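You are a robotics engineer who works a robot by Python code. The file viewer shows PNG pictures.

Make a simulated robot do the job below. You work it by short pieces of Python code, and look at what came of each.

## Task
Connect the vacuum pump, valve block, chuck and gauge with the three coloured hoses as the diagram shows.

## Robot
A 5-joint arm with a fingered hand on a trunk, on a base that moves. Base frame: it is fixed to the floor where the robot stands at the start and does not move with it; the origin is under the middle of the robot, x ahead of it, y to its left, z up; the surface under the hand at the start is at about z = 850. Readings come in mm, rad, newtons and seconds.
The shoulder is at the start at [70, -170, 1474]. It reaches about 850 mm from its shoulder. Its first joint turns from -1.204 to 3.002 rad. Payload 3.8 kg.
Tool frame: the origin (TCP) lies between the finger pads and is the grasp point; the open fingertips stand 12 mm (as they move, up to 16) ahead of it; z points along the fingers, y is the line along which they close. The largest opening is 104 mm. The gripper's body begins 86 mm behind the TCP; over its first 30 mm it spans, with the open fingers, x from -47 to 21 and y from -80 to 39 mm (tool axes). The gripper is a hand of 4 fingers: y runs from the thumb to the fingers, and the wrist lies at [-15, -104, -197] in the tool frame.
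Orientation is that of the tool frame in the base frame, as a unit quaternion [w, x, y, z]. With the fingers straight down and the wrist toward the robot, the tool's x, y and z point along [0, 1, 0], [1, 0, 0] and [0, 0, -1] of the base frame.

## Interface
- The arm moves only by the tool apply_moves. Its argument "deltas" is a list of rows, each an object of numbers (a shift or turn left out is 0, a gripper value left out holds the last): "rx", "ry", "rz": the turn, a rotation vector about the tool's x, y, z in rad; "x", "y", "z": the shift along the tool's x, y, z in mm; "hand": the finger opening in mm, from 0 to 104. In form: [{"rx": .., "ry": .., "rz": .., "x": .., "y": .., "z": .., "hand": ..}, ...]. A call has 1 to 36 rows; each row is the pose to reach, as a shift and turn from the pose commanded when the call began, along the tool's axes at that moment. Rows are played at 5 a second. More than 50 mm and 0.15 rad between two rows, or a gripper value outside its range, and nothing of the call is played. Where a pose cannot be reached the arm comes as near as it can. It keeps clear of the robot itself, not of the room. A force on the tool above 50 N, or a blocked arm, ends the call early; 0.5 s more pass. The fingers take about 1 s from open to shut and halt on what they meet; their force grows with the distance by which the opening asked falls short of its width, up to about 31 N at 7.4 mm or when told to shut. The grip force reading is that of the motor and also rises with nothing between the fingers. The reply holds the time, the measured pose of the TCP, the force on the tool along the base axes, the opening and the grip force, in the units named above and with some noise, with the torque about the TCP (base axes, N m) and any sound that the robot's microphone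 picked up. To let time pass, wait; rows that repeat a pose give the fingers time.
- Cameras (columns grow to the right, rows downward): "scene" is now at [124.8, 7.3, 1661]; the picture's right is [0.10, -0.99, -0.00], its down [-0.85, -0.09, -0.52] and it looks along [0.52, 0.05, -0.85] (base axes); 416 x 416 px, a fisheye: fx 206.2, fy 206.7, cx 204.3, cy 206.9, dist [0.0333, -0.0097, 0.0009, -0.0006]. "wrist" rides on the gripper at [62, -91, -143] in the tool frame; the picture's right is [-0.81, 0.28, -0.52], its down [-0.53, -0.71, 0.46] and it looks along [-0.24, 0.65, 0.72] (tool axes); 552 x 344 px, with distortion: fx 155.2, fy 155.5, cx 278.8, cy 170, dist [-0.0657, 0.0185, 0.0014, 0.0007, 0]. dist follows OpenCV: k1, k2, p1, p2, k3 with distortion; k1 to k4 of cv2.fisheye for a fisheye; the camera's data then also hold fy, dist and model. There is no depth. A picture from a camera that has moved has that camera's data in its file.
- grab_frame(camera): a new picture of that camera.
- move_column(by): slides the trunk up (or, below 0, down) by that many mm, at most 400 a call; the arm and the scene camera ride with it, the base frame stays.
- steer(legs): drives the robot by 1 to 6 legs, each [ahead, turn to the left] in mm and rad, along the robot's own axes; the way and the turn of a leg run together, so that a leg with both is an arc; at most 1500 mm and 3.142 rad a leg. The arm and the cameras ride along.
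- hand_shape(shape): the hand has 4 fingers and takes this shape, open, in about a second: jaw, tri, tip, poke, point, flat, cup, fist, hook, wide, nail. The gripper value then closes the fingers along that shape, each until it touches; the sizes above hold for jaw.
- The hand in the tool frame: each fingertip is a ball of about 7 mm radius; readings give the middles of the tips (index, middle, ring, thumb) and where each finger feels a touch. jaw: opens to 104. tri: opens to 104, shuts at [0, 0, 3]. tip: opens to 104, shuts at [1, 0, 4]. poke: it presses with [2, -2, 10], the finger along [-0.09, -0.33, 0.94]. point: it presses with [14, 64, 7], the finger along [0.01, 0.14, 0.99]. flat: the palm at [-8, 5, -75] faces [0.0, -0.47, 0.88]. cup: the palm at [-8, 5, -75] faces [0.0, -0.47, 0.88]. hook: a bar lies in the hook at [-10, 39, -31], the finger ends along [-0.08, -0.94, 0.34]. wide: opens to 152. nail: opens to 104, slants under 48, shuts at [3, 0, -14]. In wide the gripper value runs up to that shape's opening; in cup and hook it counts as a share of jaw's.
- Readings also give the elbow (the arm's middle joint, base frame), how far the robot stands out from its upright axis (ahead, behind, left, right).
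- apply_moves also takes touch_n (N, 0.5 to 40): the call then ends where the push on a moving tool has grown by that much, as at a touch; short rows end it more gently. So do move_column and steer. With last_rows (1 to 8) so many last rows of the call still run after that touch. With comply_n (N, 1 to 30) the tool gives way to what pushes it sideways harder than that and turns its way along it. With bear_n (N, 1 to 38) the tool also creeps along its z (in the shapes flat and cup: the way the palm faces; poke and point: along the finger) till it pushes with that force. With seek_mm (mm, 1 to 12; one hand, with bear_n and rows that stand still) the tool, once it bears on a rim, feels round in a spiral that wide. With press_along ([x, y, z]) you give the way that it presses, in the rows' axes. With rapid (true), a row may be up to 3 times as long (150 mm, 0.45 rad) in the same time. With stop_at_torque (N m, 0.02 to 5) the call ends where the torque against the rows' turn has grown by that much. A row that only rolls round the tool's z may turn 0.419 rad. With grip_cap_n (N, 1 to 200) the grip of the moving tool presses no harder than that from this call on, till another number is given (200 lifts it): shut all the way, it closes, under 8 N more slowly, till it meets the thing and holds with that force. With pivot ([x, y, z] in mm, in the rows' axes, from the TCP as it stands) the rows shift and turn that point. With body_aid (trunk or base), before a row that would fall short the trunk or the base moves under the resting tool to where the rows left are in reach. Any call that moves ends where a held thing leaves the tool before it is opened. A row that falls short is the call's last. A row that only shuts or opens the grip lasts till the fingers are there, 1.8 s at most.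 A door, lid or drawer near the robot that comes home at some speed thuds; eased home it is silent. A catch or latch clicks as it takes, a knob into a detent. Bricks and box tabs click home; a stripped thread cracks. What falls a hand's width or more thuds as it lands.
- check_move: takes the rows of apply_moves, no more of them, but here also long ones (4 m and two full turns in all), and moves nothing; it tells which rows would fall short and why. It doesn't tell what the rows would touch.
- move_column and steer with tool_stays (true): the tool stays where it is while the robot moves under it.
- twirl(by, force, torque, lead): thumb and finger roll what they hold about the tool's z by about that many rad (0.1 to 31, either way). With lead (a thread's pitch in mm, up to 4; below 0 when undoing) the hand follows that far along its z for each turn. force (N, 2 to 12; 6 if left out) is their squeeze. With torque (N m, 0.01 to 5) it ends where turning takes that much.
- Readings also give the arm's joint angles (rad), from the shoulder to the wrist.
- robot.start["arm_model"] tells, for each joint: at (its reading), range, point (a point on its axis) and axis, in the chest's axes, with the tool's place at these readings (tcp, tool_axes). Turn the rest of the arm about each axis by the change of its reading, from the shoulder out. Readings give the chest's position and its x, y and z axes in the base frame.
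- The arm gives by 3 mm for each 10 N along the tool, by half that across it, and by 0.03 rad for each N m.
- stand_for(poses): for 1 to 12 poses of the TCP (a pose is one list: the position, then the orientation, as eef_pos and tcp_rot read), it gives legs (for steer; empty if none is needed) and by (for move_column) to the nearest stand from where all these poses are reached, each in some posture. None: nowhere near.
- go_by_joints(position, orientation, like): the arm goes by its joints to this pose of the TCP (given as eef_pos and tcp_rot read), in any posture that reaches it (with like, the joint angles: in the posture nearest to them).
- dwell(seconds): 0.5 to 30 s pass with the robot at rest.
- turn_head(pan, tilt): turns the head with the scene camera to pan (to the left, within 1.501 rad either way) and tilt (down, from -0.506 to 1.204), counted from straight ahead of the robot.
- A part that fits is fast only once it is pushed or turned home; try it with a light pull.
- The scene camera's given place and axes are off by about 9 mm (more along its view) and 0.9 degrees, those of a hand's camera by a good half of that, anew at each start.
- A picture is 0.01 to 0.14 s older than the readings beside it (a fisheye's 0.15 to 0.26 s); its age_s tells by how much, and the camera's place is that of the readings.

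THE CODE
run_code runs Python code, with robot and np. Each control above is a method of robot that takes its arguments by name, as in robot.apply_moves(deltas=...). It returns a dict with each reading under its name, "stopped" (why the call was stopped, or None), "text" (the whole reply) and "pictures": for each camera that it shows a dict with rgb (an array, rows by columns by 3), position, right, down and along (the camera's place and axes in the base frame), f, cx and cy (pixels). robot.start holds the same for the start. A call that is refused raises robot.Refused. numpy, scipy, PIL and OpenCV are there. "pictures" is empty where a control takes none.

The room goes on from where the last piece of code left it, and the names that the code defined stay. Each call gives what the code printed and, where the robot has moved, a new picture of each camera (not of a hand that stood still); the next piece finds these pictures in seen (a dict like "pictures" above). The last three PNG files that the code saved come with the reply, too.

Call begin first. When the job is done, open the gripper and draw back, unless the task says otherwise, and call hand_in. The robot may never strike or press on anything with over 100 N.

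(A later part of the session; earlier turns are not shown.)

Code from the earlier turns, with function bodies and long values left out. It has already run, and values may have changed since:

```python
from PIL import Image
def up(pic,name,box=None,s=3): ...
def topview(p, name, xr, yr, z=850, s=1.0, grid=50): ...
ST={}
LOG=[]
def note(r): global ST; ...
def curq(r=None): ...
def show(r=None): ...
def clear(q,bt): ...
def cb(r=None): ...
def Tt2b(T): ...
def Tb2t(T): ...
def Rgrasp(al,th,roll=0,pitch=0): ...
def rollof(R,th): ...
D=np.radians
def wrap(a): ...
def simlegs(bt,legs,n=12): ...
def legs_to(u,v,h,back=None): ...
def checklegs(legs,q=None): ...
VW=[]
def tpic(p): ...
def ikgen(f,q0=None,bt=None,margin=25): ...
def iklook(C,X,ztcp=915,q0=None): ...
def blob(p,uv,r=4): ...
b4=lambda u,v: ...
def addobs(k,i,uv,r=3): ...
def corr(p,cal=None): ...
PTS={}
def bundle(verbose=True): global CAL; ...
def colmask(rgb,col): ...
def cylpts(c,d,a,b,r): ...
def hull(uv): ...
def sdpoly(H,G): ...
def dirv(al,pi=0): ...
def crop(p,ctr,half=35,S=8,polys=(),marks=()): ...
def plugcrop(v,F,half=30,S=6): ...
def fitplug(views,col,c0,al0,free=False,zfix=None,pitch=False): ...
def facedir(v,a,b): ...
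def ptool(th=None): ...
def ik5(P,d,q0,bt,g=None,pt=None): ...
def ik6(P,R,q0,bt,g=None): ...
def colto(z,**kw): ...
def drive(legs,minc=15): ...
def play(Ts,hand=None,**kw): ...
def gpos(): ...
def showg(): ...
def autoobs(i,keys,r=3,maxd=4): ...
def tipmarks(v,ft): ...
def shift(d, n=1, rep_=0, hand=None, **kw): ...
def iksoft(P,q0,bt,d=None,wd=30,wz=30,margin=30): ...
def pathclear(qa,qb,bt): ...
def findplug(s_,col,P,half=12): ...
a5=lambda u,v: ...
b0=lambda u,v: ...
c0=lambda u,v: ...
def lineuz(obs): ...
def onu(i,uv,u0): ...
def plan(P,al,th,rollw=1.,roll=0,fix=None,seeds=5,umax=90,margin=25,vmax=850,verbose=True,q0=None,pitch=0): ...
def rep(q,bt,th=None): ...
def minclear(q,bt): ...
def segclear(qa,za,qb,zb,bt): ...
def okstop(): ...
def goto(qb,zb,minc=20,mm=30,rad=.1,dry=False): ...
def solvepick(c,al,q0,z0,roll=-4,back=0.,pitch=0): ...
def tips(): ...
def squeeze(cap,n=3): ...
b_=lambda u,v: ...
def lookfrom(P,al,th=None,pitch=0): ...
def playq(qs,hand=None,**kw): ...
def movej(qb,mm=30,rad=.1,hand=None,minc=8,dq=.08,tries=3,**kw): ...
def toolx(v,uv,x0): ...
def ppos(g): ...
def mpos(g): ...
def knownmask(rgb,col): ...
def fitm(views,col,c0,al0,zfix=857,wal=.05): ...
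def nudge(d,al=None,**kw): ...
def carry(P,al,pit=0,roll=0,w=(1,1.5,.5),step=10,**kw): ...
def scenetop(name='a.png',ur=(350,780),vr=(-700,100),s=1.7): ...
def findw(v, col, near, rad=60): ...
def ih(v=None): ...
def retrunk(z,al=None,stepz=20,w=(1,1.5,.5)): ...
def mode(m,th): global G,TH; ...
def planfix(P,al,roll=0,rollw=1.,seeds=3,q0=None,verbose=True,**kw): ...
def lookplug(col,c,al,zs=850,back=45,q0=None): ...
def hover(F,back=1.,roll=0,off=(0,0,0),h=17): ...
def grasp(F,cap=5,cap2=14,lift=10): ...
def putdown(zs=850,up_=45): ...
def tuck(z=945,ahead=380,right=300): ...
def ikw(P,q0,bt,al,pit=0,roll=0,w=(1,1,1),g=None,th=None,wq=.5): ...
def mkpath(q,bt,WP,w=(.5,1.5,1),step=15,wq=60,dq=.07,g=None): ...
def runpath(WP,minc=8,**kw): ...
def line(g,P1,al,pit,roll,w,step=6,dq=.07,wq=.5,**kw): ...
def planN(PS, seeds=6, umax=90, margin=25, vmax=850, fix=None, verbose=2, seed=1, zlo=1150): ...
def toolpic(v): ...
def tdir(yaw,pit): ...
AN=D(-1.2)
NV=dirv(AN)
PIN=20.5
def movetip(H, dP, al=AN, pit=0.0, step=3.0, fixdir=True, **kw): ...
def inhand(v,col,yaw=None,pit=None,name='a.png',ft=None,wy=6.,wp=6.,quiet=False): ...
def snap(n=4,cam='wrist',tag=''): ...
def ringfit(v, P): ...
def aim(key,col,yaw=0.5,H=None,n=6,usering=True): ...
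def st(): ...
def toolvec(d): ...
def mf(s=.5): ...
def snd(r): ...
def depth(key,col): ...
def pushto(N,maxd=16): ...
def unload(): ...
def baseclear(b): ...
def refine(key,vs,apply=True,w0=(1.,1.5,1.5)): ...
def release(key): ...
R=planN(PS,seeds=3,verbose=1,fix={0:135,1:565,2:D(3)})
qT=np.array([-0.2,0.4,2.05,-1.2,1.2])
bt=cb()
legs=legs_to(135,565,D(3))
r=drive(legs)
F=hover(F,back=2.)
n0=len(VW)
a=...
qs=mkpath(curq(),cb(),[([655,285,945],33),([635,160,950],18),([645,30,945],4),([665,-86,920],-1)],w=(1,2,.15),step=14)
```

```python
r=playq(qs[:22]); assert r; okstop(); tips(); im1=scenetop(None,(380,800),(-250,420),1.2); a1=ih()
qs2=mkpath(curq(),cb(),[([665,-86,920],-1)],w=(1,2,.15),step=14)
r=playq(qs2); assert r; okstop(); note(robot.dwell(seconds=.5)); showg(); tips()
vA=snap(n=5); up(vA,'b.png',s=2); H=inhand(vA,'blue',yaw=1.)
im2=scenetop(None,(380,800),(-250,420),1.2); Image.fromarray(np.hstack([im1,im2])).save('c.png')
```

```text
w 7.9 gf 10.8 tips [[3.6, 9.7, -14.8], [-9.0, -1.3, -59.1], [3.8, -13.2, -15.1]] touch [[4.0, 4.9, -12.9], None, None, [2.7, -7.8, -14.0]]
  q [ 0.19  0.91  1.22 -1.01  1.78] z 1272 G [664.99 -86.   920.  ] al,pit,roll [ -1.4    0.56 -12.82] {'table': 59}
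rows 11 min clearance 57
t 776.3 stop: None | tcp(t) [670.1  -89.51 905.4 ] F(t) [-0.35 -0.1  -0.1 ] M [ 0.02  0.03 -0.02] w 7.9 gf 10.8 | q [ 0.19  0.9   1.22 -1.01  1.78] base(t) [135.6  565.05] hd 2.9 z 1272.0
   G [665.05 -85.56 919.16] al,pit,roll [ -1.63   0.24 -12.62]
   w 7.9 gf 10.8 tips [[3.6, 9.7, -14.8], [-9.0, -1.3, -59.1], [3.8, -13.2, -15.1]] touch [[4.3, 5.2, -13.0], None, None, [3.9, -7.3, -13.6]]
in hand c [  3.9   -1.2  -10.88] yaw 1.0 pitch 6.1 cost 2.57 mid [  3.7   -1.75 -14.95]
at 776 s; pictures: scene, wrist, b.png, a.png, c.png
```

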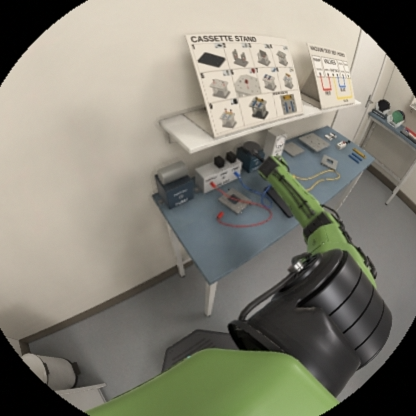

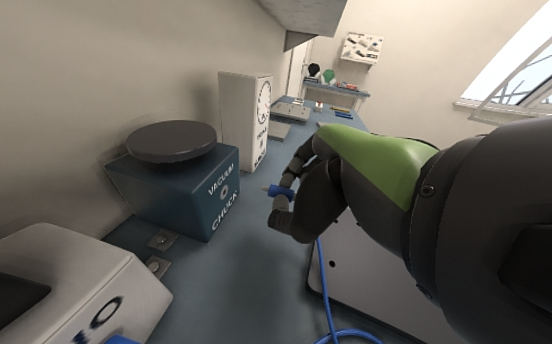

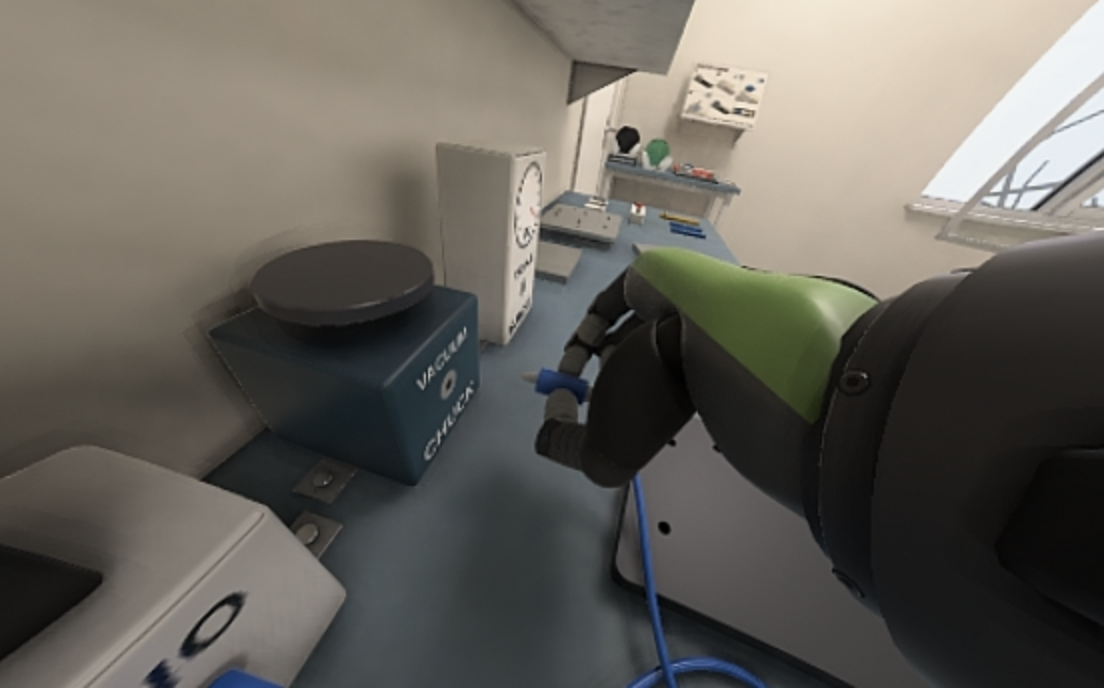

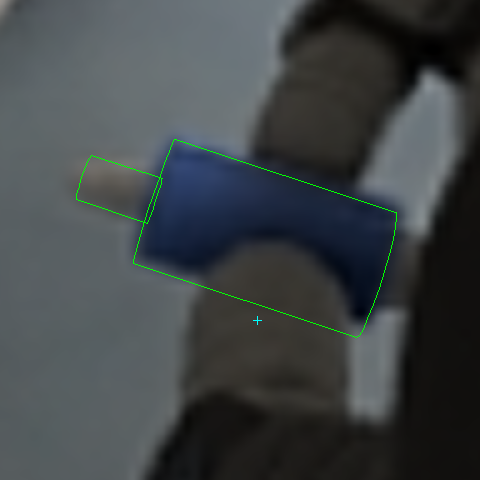

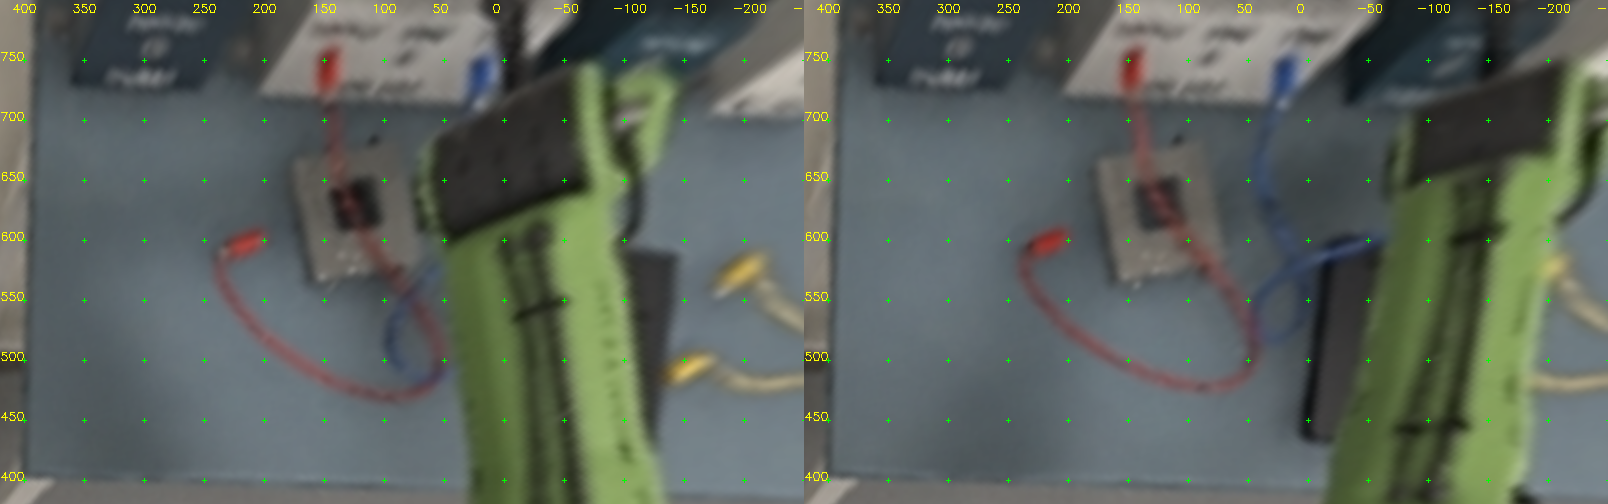

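```python
assert colto(1286); okstop()
runpath([([675,-86,897],-1.5)],w=(2,2,.1),step=10); squeeze(30,2); vB=snap(n=6,tag='chuck')
refine('chuck',[vA,vB])
H,e=aim('chuck','blue',yaw=0.)
r=movetip(H,e-14*NV,step=4); okstop(); note(robot.dwell(seconds=.5))
H,e=aim('chuck','blue',yaw=0.); showg(); print(clear(curq(),cb()))
```

```text
q [ 0.27  0.84  1.06 -0.91  1.73] z 1284 G [675. -86. 897.] al,pit,roll [-1.53  0.48 -9.17] {'table': 39, 'inst': 53, 'disc': 58}
rows 4 min clearance 39
   w 7.0 gf 13.6 tips [[3.2, 9.9, -13.4], [-9.0, -1.3, -59.1], [3.5, -13.6, -16.3]] touch [[3.7, 6.1, -13.3], None, None, [2.9, -8.2, -13.7]]
   off [-1.63 -0.55] rms 4.4
   off [ 0.05 -0.3 ] rms 4.5
chuck [735.67 -86.17 895.09] [ 0.95  0.18 -0.78 -0.09]
in hand c [  4.33  -1.3  -10.79] yaw -0.0 pitch 8.9 cost 2.59 mid [  3.35  -1.85 -14.85]
ring px off [0.78 0.09] rms 4.5 | hole-tip: gap 34.9 left 1.0 up -2.9 | plug al -0.0 pit 9.5
in hand c [  4.16  -0.85 -10.12] yaw -0.0 pitch 8.0 cost 3.03 mid [  3.6   -1.4  -13.95]
ring px off [ 0.26 -0.4 ] rms 8.4 | hole-tip: gap 13.8 left 0.8 up 0.4 | plug al -1.0 pit -1.2
t 781.5 stop: None | tcp(t) [700.81 -87.29 884.1 ] F(t) [ 0.82 -0.05 -0.5 ] M [-0.02  0.01  0.04] w 6.9 gf 13.5 | q [ 0.54  0.77  0.82 -1.    1.45] base(t) [135.31 565.45] hd 2.9 z 1284.3
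   G [698.1  -85.16 898.88] al,pit,roll [-1.95 -9.16 -5.4 ]
{'table': 43.64833238453116, 'shelf': 42.044888721995775, 'wall': 107.24939910992725, 'inst': 28.775874850341566, 'gauge': 63.51456299238686, 'lever': 47.14076134166942, 'disc': 33.63478064441858, 'pump': 207.62627665396195, 'motor': 202.74432078849412, 'brk': 202.6987766807114}
at 782 s; pictures: scene, wrist, a.png
```

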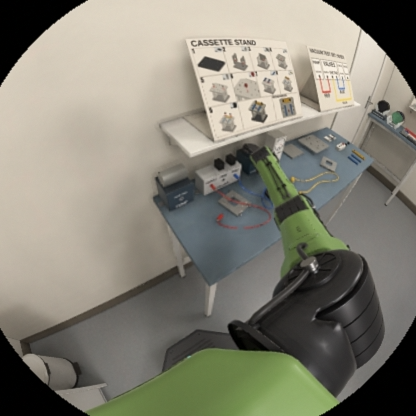

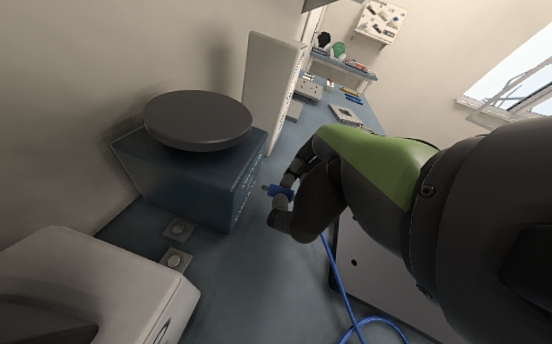

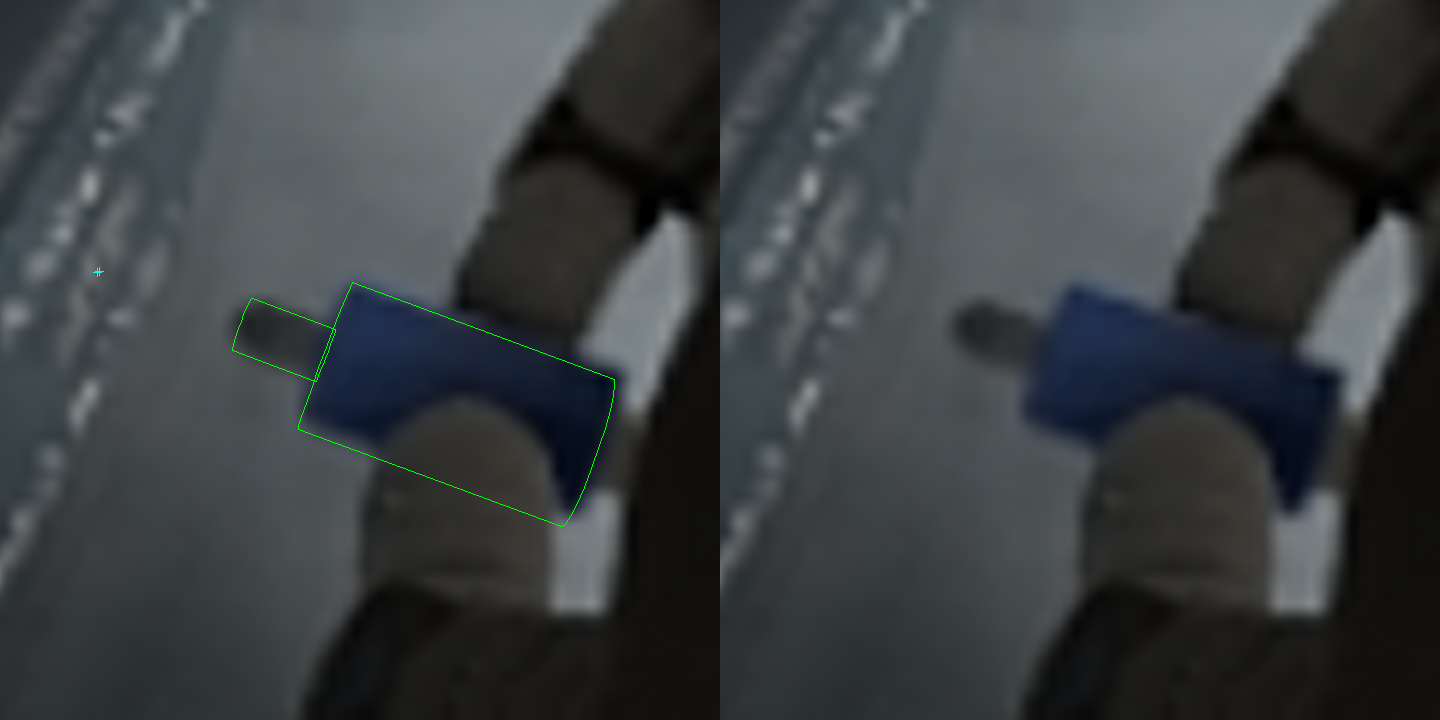

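```python
bt=cb(); H=inhand(VW[-1],'blue',yaw=-1.5,name=None); g=H['c']+PIN*H['d']
for z in (1284,1265,1250):
    b=bt.copy(); b[3]=z
    for dd in (8,18):
        q,er=ik5(PTS['chuck']+dd*NV,NV,curq(),b,g=g,pt=H['d']); rep(q,b); print('   ',er)
```

```text
in hand c [  3.98  -0.85 -10.19] yaw -1.5 pitch 6.5 cost 2.98 mid [  3.6   -1.4  -13.95]
  q [ 0.65  0.74  0.67 -0.89  1.4 ] z 1284 G [719.77 -85.82 898.92] al,pit,roll [-0.14 -6.58 -3.78] {'table': 45, 'shelf': 40, 'inst': 6, 'gauge': 52, 'lever': 45, 'disc': 11}
    3.320439785182031e-13
  q [ 0.76  0.73  0.52 -0.84  1.35] z 1284 G [729.76 -86.18 898.92] al,pit,roll [ 0.11 -6.54 -1.57] {'table': 46, 'shelf': 36, 'inst': -4, 'gauge': 47, 'lever': 48, 'disc': 1}
    4.1990393341611653e-13
  q [ 0.62  0.76  0.77 -0.96  1.41] z 1265 G [719.77 -85.73 898.92] al,pit,roll [-0.3  -6.61 -5.23] {'table': 44, 'shelf': 43, 'inst': 6, 'gauge': 53, 'lever': 42, 'disc': 11}
    2.321624109697087e-13
  q [ 0.7   0.75  0.66 -0.92  1.37] z 1265 G [729.76 -86.06 898.92] al,pit,roll [-0.09 -6.57 -3.35] {'table': 45, 'shelf': 39, 'inst': -4, 'gauge': 49, 'lever': 44, 'disc': 1}
    4.734714541027706e-13
  q [ 0.6   0.78  0.84 -1.01  1.41] z 1250 G [719.77 -85.66 898.92] al,pit,roll [-0.42 -6.62 -6.25] {'table': 43, 'shelf': 45, 'inst': 7, 'gauge': 53, 'lever': 40, 'disc': 11}
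    1.831730342307978e-13
  q [ 0.68  0.76  0.74 -0.98  1.37] z 1250 G [729.76 -85.99 898.92] al,pit,roll [-0.22 -6.6  -4.46] {'table': 44, 'shelf': 41, 'inst': -3, 'gauge': 49, 'lever': 41, 'disc': 1}
    6.377364745360307e-13
at 782 s; pictures: none, as the robot has not moved
```

```python
def heard(t0): return [(l['time_s'],x) for l in LOG if l['time_s']>t0 for x in l['text'].split('\n') if 'heard' in x]
H,e=aim('chuck','blue',yaw=-1.,usering=False)
r=movetip(H,e-4*NV,step=3); okstop(); note(robot.dwell(seconds=.5))
H,e=aim('chuck','blue',yaw=-1.,usering=False)
r=movetip(H,np.clip(e-(e@NV)*NV,-1.5,1.5)*.7+(e@NV-1.5)*NV,step=1.5,fixdir=False); okstop()
t0=ST['time_s']; pushto(6,9); depth('chuck','blue'); pushto(12.5,10); depth('chuck','blue'); print(heard(t0))
H2,e=aim('chuck','blue',yaw=-1.,usering=False); tips()
```

```text
in hand c [  3.95  -0.85 -10.19] yaw -1.0 pitch 5.9 cost 2.86 mid [  3.6   -1.4  -13.95]
ring px off [ 0.26 -0.42] rms 8.3 | hole-tip: gap 14.1 left 1.6 up 0.9 | plug al -2.2 pit -3.2
in hand c [  3.53  -1.16 -10.68] yaw -1.0 pitch 4.7 cost 3.58 mid [  2.7   -1.7  -14.55]
ring px off [0.06 0.68] rms 7.1 | hole-tip: gap 5.5 left -1.3 up 0.9 | plug al -1.3 pit -1.2
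   push 2.1 [-1.63 -1.8  -0.22] []
   push 4.1 [-3.72 -1.03 -0.87] []
   push 5.1 [-5.68 -0.46  0.22] []
   push 6.1 [-5.02 -1.23  0.08] []
   push 7.1 [-7.33 -0.08 -0.24] []
   body front beyond panel -6.9 c in hand [  1.76  -0.44 -11.43]
   push 2.3 [-9.99  0.47  0.2 ] []
   push 3.4 [-11.35   0.17  -0.26] []
   push 4.4 [-8.01  0.71 -1.23] ['heard: snap']
   push 6.4 [-9.14  0.52 -0.29] []
   push 8.0 [-12.91   0.8    0.42] []
   body front beyond panel -1.1 c in hand [  1.94  -1.27 -12.14]
[(795.5, 'heard: snap')]
in hand c [  1.96  -1.27 -12.16] yaw -1.0 pitch 6.6 cost 5.40 mid [  3.1   -1.75 -14.15]
ring px off [1.52 0.62] rms 11.7 | hole-tip: gap -7.0 left -0.5 up 1.0 | plug al -1.6 pit 0.8
   w 7.3 gf 30.7 tips [[3.7, 9.0, -13.8], [-9.0, -1.3, -59.1], [2.5, -12.5, -14.5]] touch [[4.3, 5.0, -12.4], None, None, [3.3, -7.4, -13.9]]
at 799 s; pictures: scene, wrist, a.png
```

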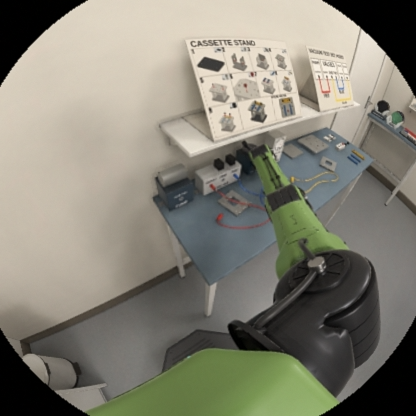

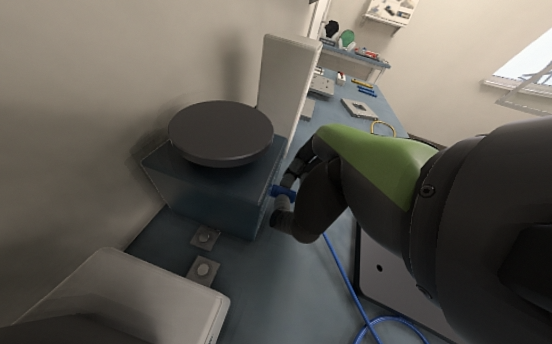

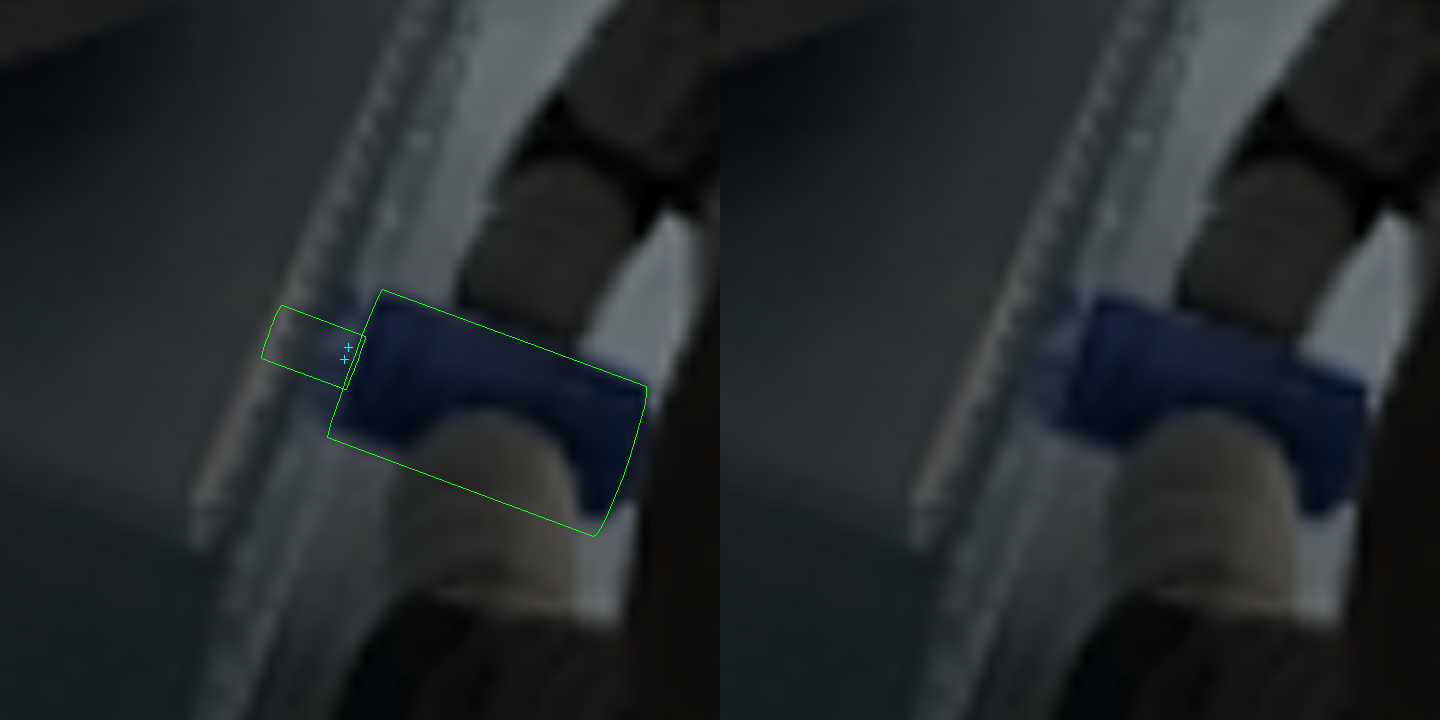

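```python
pushto(16,5); depth('chuck','blue'); unload()
r=movetip(H,-2.5*NV,step=1.3,fixdir=False); print(mf()); depth('chuck','blue')
release('chuck')
bt=cb(); q=ikw([610,-40,965],curq(),bt,10,0,-5,w=(.5,.5,.2),wq=20); rep(q,bt); assert movej(q); okstop()
q=ikw([570,150,965],curq(),bt,30,0,0,w=(.5,.5,.2),wq=20); rep(q,bt); assert movej(q); okstop(); note(robot.dwell(seconds=.5))
v=snap(n=4); up(v,'b.png',s=2); topview(corr(v),'c.png',(420,760),(0,420),855,2.3,50); print(findw(v,'red',np.array([610,205,857.]),70))
```

```text
push 1.4 [-15.32   2.14   1.5 ] []
   push 2.4 [-16.24   2.99   0.84] []
   body front beyond panel -1.9 c in hand [  0.43  -0.37 -11.62]
   unload [-7.81 -0.96  0.37]
   unload [-1.03 -3.35 -0.88]
[ 2.79 -1.92 -1.58]
   body front beyond panel -0.3 c in hand [  3.37  -0.56 -10.97]
   w 28.6 gf 0.0 tips [[1.8, 22.3, -13.6], [-9.1, -4.2, -46.8], [1.6, -22.8, -14.4]] touch None
  q [-0.03  1.02  1.62 -1.4   1.72] z 1285 G [610.01 -40.   965.  ] al,pit,roll [ -0.68 -13.6  -21.19] {'shelf': 60}
  q [-0.33  1.02  2.23 -1.5   1.82] z 1285 G [570. 150. 965.] al,pit,roll [ 21.99 -10.52 -14.77] {}
[(array([614.07, 209.92, 857.  ]), np.float64(111.6405433525698), 362.75)]
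at 817 s; pictures: scene, wrist, a.png, b.png, c.png
```

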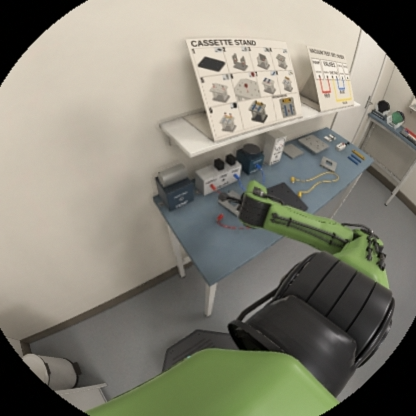

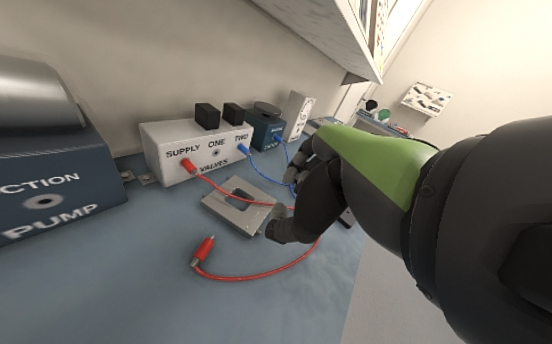

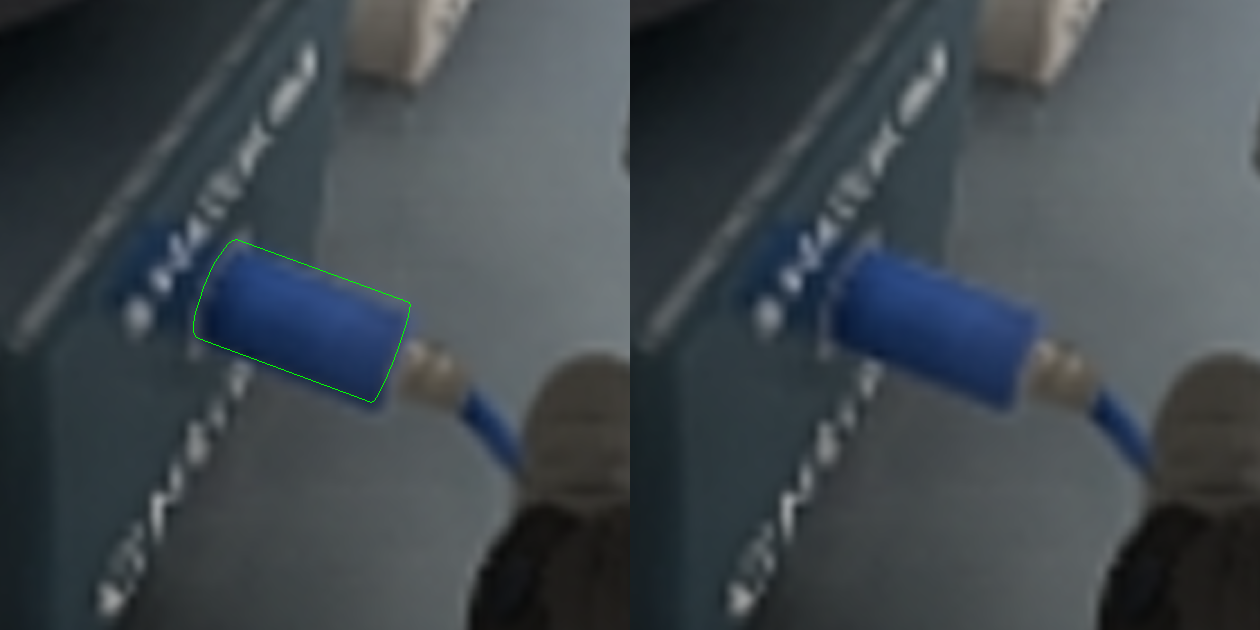

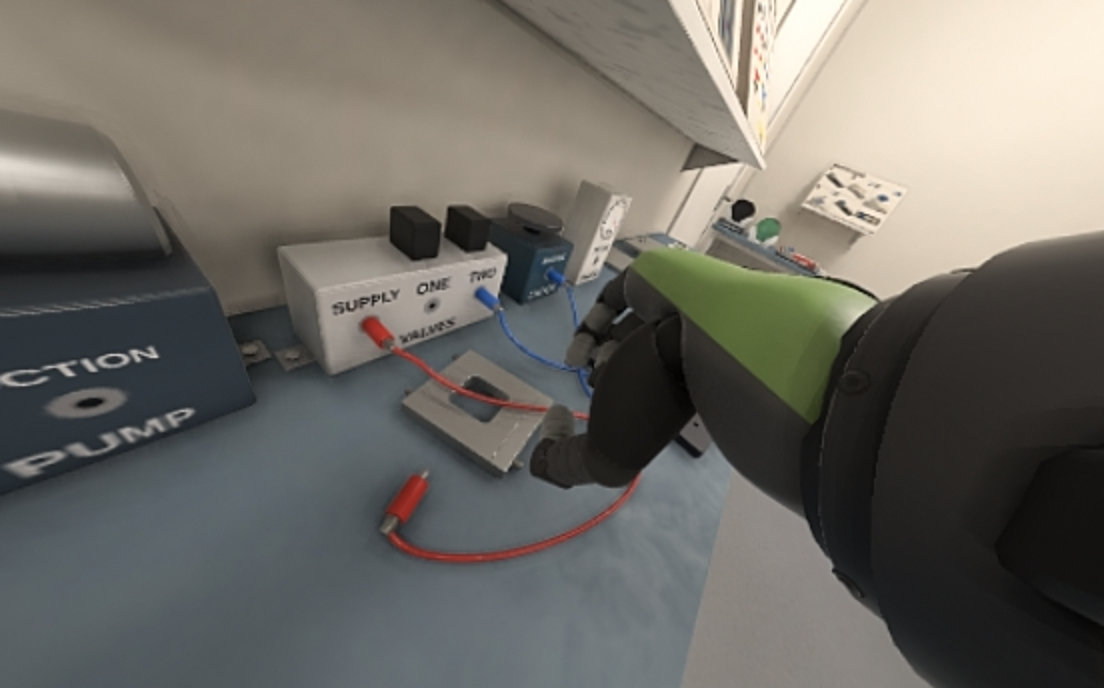

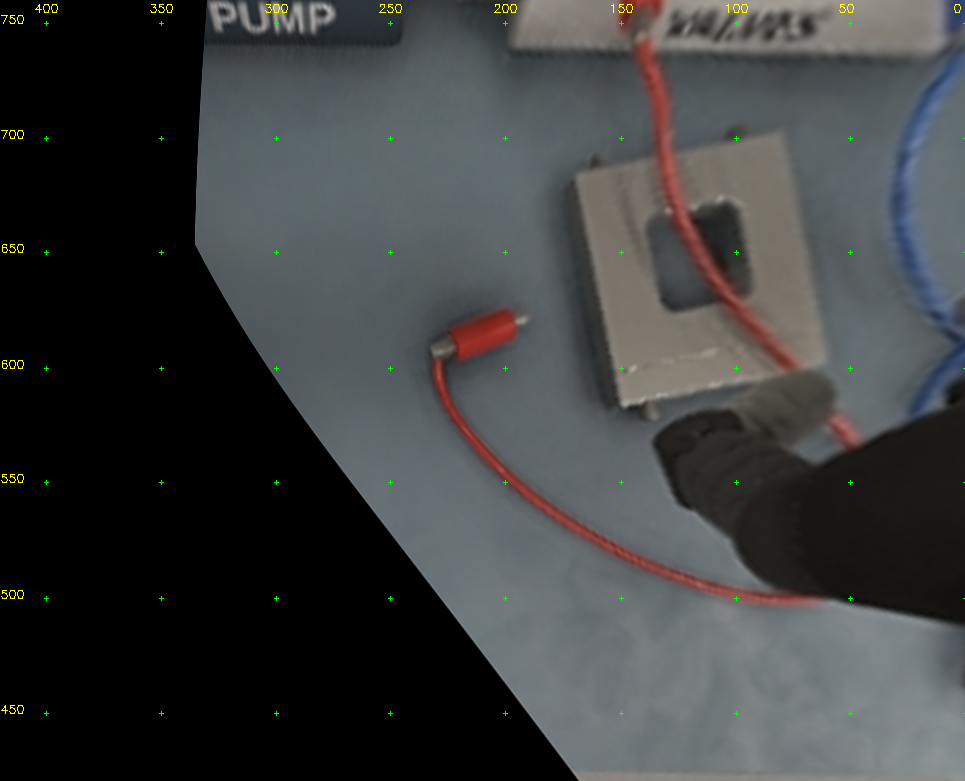

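```python
mode('tip',4); note(robot.apply_moves(deltas=[{'hand':26.}]*3)); note(robot.apply_moves(deltas=[{'hand':4.}]*3)); tips()
GC=np.array(ST['fingertips'][3]); bt=cb()
def arc(b,al,L=25,off=14): a=D(al); return np.array([b[0]+L*np.cos(a)+off*np.sin(a),b[1]+L*np.sin(a)-off*np.cos(a)])
pts=[arc((608,230),-68,25,20)]+[arc((608,230),a) for a in (-55,-35,-15,5,18)]; print(np.round(pts))
for z in (1285,1340,1400):
    b=bt.copy(); b[3]=z; q=curq()
    for P in (pts[0],pts[-1]):
        q=ikw(np.r_[P,860],q,b,40,0,-6,w=(.08,.5,.7),g=GC); rep(q,b)
```

```text
w 1.7 gf 0.1 tips [[1.1, 7.7, 3.4], [-9.1, -4.2, -46.8], [-0.1, -9.0, 3.4]] touch None
[[599. 199.]
 [611. 201.]
 [620. 204.]
 [629. 210.]
 [634. 218.]
 [636. 224.]]
  q [-0.11  0.63  1.98 -1.39  1.13] z 1285 G [604.75 193.3  860.9 ] al,pit,roll [42.51  0.09 -5.93] {'table': 22}
  q [ 0.01  0.53  1.9  -1.34  0.94] z 1285 G [642.7  219.12 860.88] al,pit,roll [49.28  0.26 -5.81] {'table': 22, 'inst': 50}
  q [-0.15  0.58  1.83 -1.13  1.03] z 1340 G [605.46 194.08 860.87] al,pit,roll [49.64  0.27 -5.74] {'table': 22}
  q [-0.03  0.49  1.75 -1.12  0.87] z 1340 G [643.14 219.72 860.87] al,pit,roll [54.32  0.39 -5.73] {'table': 22, 'inst': 48, 'pump': 59}
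  q [-0.15  0.51  1.62 -0.88  0.91] z 1400 G [605.97 194.8  860.86] al,pit,roll [55.65  0.42 -5.64] {'table': 22}
  q [-0.03  0.43  1.55 -0.88  0.78] z 1400 G [643.49 220.28 860.86] al,pit,roll [58.82  0.51 -5.68] {'table': 22, 'inst': 47, 'pump': 56}
at 822 s; pictures: scene, wrist
```

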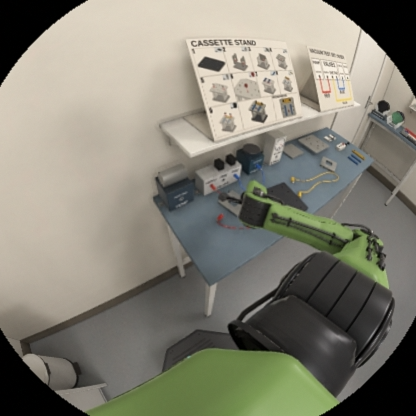

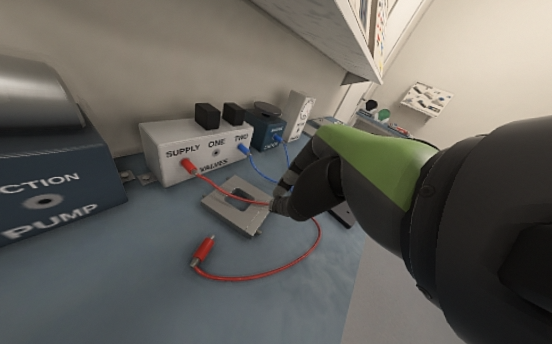

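```python
bt=cb(); q=ikw([592,196,900],curq(),bt,42,0,-6,w=(.08,.5,.7),g=GC); rep(q,bt); assert movej(q); okstop()
assert line(GC,[592,196,867],42,0,-6,(.08,.5,.7),step=6,touch_n=3.); okstop()
note(robot.move_column(by=float(860.-ppos(GC)[2]),touch_n=1.5)); print(ppos(GC),mpos(GC),ST['stopped']); tips()
z=mpos(GC)[2]+(1 if ST['stopped'] else 0); A=[crop(snap(n=2),(270,195),45,5)]
for P in pts[1:4]:
    assert line(GC,np.r_[P,z],45,0,-6,(.08,.5,.7),step=4); okstop()
A.append(crop(snap(n=2),(270,195),45,5))
for P in pts[4:]:
    assert line(GC,np.r_[P,z],47,0,-6,(.08,.5,.7),step=4); okstop()
A.append(crop(snap(n=2),(270,195),45,5)); Image.fromarray(np.hstack(A)).save('b.png')
assert line(GC,mpos(GC)+[-2,-6,40],47,0,-6,(.08,.5,.7),step=8); okstop()
assert line(GC,[590,190,915],40,0,-6,(.08,.5,.7),step=10); okstop(); note(robot.dwell(seconds=.5))
v=snap(n=4); topview(corr(v),'c.png',(480,760),(100,380),855,3,50); print(findw(v,'red',np.array([630,230,857.]),70))
```

```text
q [-0.06  0.66  2.08 -1.6   1.2 ] z 1284 G [597.17 189.31 900.94] al,pit,roll [35.64 -0.15 -6.18] {}
[592.87 196.61 860.61] [591.21 196.88 859.85] None
   w 1.6 gf 0.1 tips [[1.2, 8.3, 4.5], [-9.1, -4.2, -46.8], [-0.3, -9.9, 3.0]] touch None
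[(array([632.15, 237.47, 857.  ]), np.float64(179.42778463196424), 355.0)]
at 835 s; pictures: scene, wrist, b.png, c.png
```

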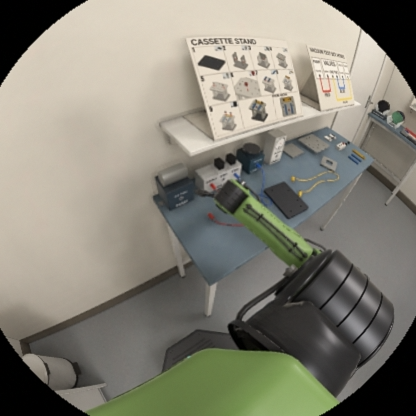

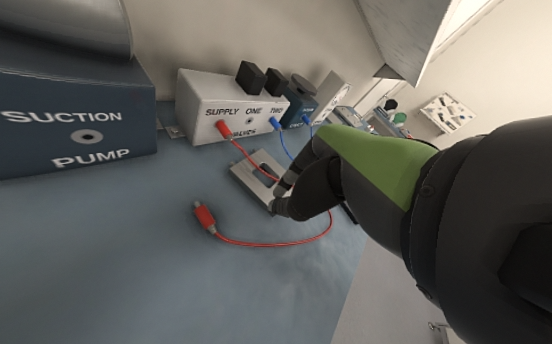

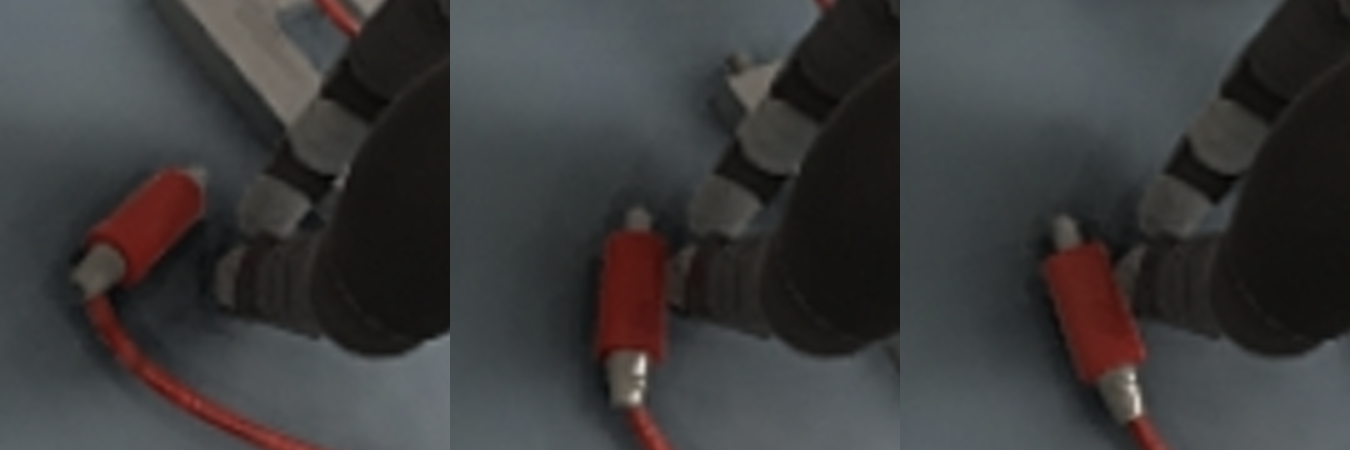

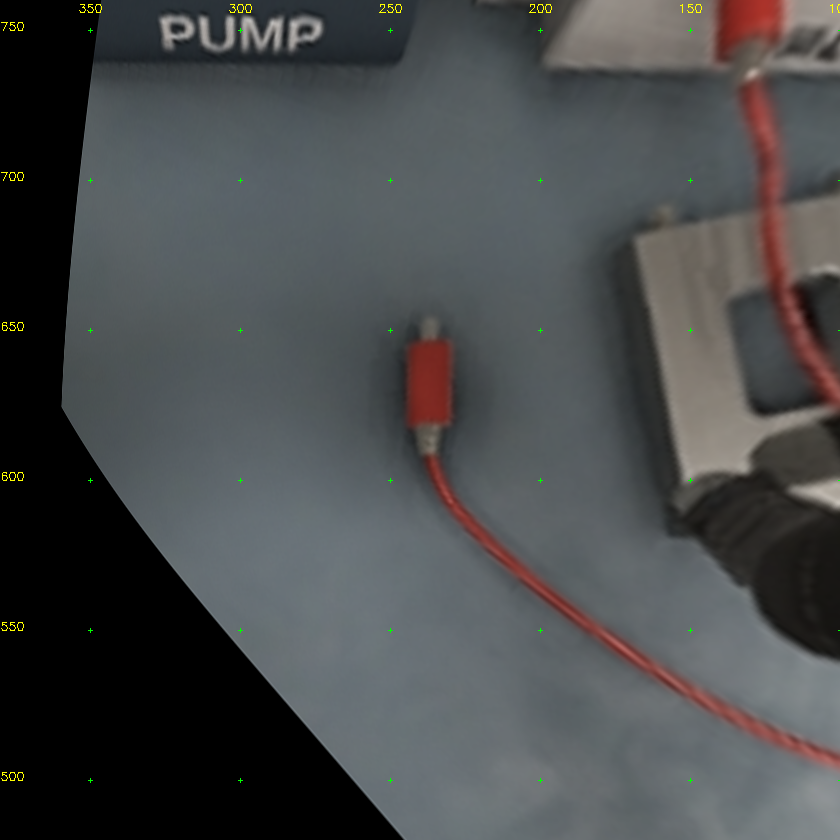

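```python
note(robot.move_column(by=25.)); okstop()
mode('nail',28); note(robot.apply_moves(deltas=[{'hand':24.}]*4)); tips()
PU=PTS['pump']; PS=[(np.array([632,237,859.]),D(0),1.),(PU-[55,0,0],AN,.15),(PU-[11,0,0],AN,.3)]
b=cb(); Rr=planN(PS,seeds=3,verbose=1,fix={0:b[0],1:b[1],2:b[2]},umax=140)
R=planN(PS,seeds=4,verbose=2,umax=90)
Rr=planN(PS,seeds=3,verbose=1,fix={2:b[2],1:b[1]})
```

```text
w 25.5 gf 0.1 tips [[2.4, 19.5, -13.4], [-9.1, -4.2, -46.8], [2.2, -19.6, -14.9]] touch None
c298.4 base 138 571 4.1
  q [ 0.07  0.56  2.11 -1.81  1.9 ] z 1190 G [630.99 232.69 859.04] al,pit,roll [0.57 0.2  8.65] {'table': -1}
  q [ 0.2   0.33  1.83 -1.67  1.91] z 1286 G [686.99 299.55 894.14] al,pit,roll [-1.17  0.02 22.68] {'table': 25, 'shelf': 41, 'inst': 41, 'pump': 41, 'motor': 53}
  q [ 0.35  0.31  1.7  -1.68  1.86] z 1264 G [730.66 299.07 893.34] al,pit,roll [-1.08  0.1  23.48] {'table': 24, 'shelf': 23, 'inst': -2, 'pump': -2, 'motor': 10, 'brk': 39}
c1.5 base 252 840 9.0
  q [-0.46  0.91  1.22 -0.62  2.38] z 1395 G [632.   237.   859.01] al,pit,roll [-0.   -0.    0.01] {'table': 5}
  q [-0.33  0.84  1.39 -0.89  2.28] z 1412 G [687.   299.75 894.18] al,pit,roll [-1.2   0.    0.41] {'table': 40, 'inst': 41, 'pump': 41, 'motor': 53}
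  q [-0.16  0.79  1.28 -0.9   2.14] z 1406 G [730.99 299.76 894.19] al,pit,roll [-1.2   0.   -0.04] {'table': 40, 'inst': -3, 'pump': -3, 'motor': 9}
c1.7 base 242 840 5.8
  q [-0.3   0.83  1.15 -0.62  2.2 ] z 1404 G [632.06 237.05 859.03] al,pit,roll [ 0.01 -0.   -0.02] {'table': 5}
  q [-0.22  0.78  1.37 -0.91  2.14] z 1407 G [687.04 299.75 894.22] al,pit,roll [-1.19 -0.    0.88] {'table': 40, 'inst': 41, 'pump': 41, 'motor': 53}
  q [-0.06  0.75  1.29 -0.95  2.02] z 1391 G [731.   299.74 894.24] al,pit,roll [-1.19  0.    0.28] {'table': 40, 'inst': -3, 'pump': -3, 'motor': 9}
c303.3 base 134 571 4.1
  q [ 0.09  0.56  2.09 -1.81  1.89] z 1189 G [630.98 232.69 859.04] al,pit,roll [0.57 0.2  8.69] {'table': -1}
  q [ 0.22  0.33  1.82 -1.67  1.9 ] z 1285 G [686.99 299.55 894.14] al,pit,roll [-1.17  0.02 22.67] {'table': 25, 'shelf': 41, 'inst': 41, 'pump': 41, 'motor': 53}
  q [ 0.36  0.31  1.69 -1.67  1.86] z 1262 G [730.66 299.07 893.34] al,pit,roll [-1.08  0.1  23.49] {'table': 24, 'shelf': 23, 'inst': -2, 'pump': -2, 'motor': 10, 'brk': 39}
at 840 s; pictures: scene, wrist
```

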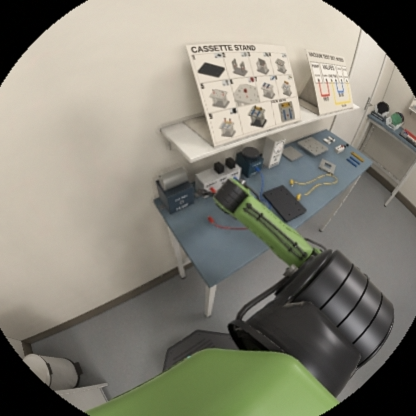

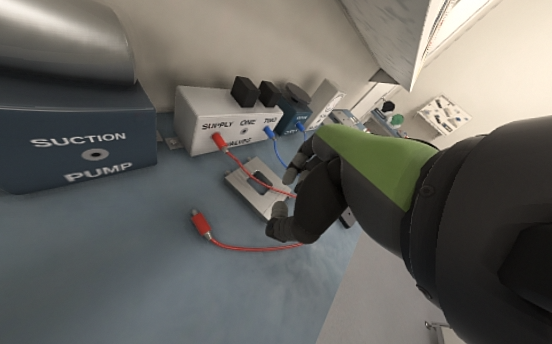

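```python
R=planN(PS,seeds=3,verbose=1,fix={0:140,1:725,2:D(12)})
qT=np.array([-0.2,0.4,2.05,-1.2,1.2]); goto(qT,1400)
legs=legs_to(140,725,D(12)); print(legs,checklegs(legs))
```

```text
c3.7 base 140 725 12.0
  q [-0.25  0.82  1.48 -1.06  2.23] z 1349 G [632.01 237.01 858.99] al,pit,roll [-0.    0.   -0.03] {'table': 5}
  q [-0.05  0.75  1.63 -1.36  2.1 ] z 1324 G [687.   299.75 894.18] al,pit,roll [-1.2   0.    1.37] {'table': 39, 'inst': 41, 'pump': 41, 'motor': 53}
  q [ 0.12  0.73  1.55 -1.41  1.98] z 1287 G [730.98 299.73 894.2 ] al,pit,roll [-1.19 -0.    1.09] {'table': 40, 'inst': -3, 'pump': -3, 'motor': 9}
goto: clearance 25, 2 steps
[[0, 1.4899821496895669], [159.9026267760674, 0], [0, -1.3314565463575703]] {'table': 117, 'shelf': 79, 'wall': 129, 'inst': 79, 'gauge': 485, 'lever': 207, 'disc': 352, 'pump': 71, 'motor': 74, 'brk': 113, 'leg': 33, 'cab': 140, 'edge': 54, 'wallb': 360}
at 843 s; pictures: scene, wrist
```

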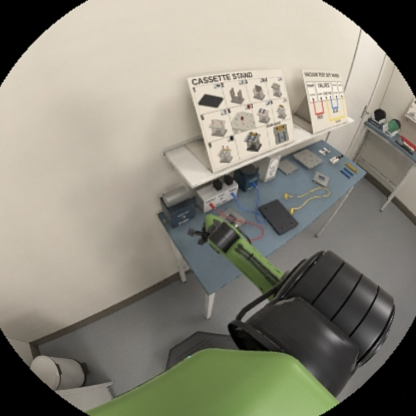

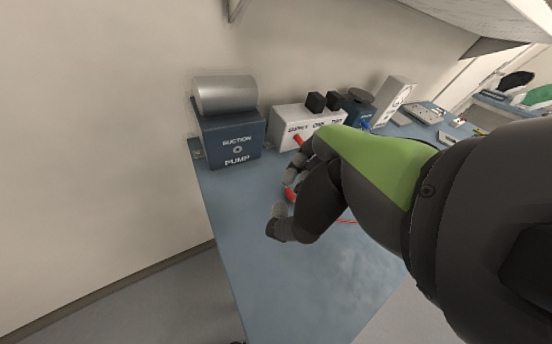

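```python
def dogleg(u,v,h,back):
    b=cb(); p=b[:2]-back*np.array([np.cos(b[2]),np.sin(b[2])]); d=np.array([u,v])-p; a=np.arctan2(d[1],d[0])
    return [[-float(back),0],[0,float(wrap(a-b[2]))],[float(np.linalg.norm(d)),0],[0,float(wrap(h-a))]]
legs=dogleg(140,725,D(12),150); print(legs,checklegs(legs)); r=drive(legs); assert r; show(); okstop()
note(robot.turn_head(pan=-0.85,tilt=0.9))
F=lookplug('red',np.array([632,237.]),D(0),q0=R[0][1][0][0])
F=hover(F,back=1.5); showg()
```

```text
[[-150.0, 0], [0, 0.7744531988696766], [227.9064532271279, 0], [0, -0.6159275955376806]] {'table': 117, 'shelf': 105, 'wall': 128, 'inst': 134, 'gauge': 441, 'lever': 196, 'disc': 316, 'pump': 128, 'motor': 129, 'brk': 147, 'leg': 43, 'cab': 140, 'edge': 65, 'wallb': 360}
t 850.0 stop: None | tcp(t) [639.89 551.43 952.9 ] F(t) [ 0.2  -0.38  0.7 ] M [-0.02 -0.    0.02] w 25.5 gf 0.1 | q [-0.2   0.4   2.06 -1.2   1.2 ] base(t) [140.6  729.64] hd 12.5 z 1401.0
  c0.5 q [-0.26  0.82  1.45 -1.03  2.25] base 140 729 13 z1355 al,pit,roll [ 0.   -0.    0.02] {'table': 5}
goto: clearance 44, 2 steps
found [(array([634., 238., 857.]), 178, 392.75)]
{'c': array([633.23, 238.32, 857.  ]), 'al': -0.06323503726926377, 'L': 25.0, 'r': 7.0, 'pitch': 0.0, 'rms': 0.085} -3.6231007528812804
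  q [-0.24  0.82  1.47 -1.11  2.28] z 1349 G [631.73 238.42 859.  ] al,pit,roll [-3.62  0.    0.  ] {'table': 5}
goto: clearance 43, 2 steps
hover fit [631.82 238.04 857.  ] -3.2 0.135 d [-0.27 -0.68  0.  ]
t 859.9 stop: None | tcp(t) [635.67 237.83 860.6 ] F(t) [ 0.42 -0.34  0.8 ] M [ 0.03  0.   -0.01] w 25.5 gf 0.0 | q [-0.24  0.82  1.47 -1.1   2.28] base(t) [140.66 730.15] hd 12.5 z 1366.9
   G [630.59 238.8  874.87] al,pit,roll [-3.48  0.12  0.13]
at 860 s; pictures: scene, wrist, a.png
```

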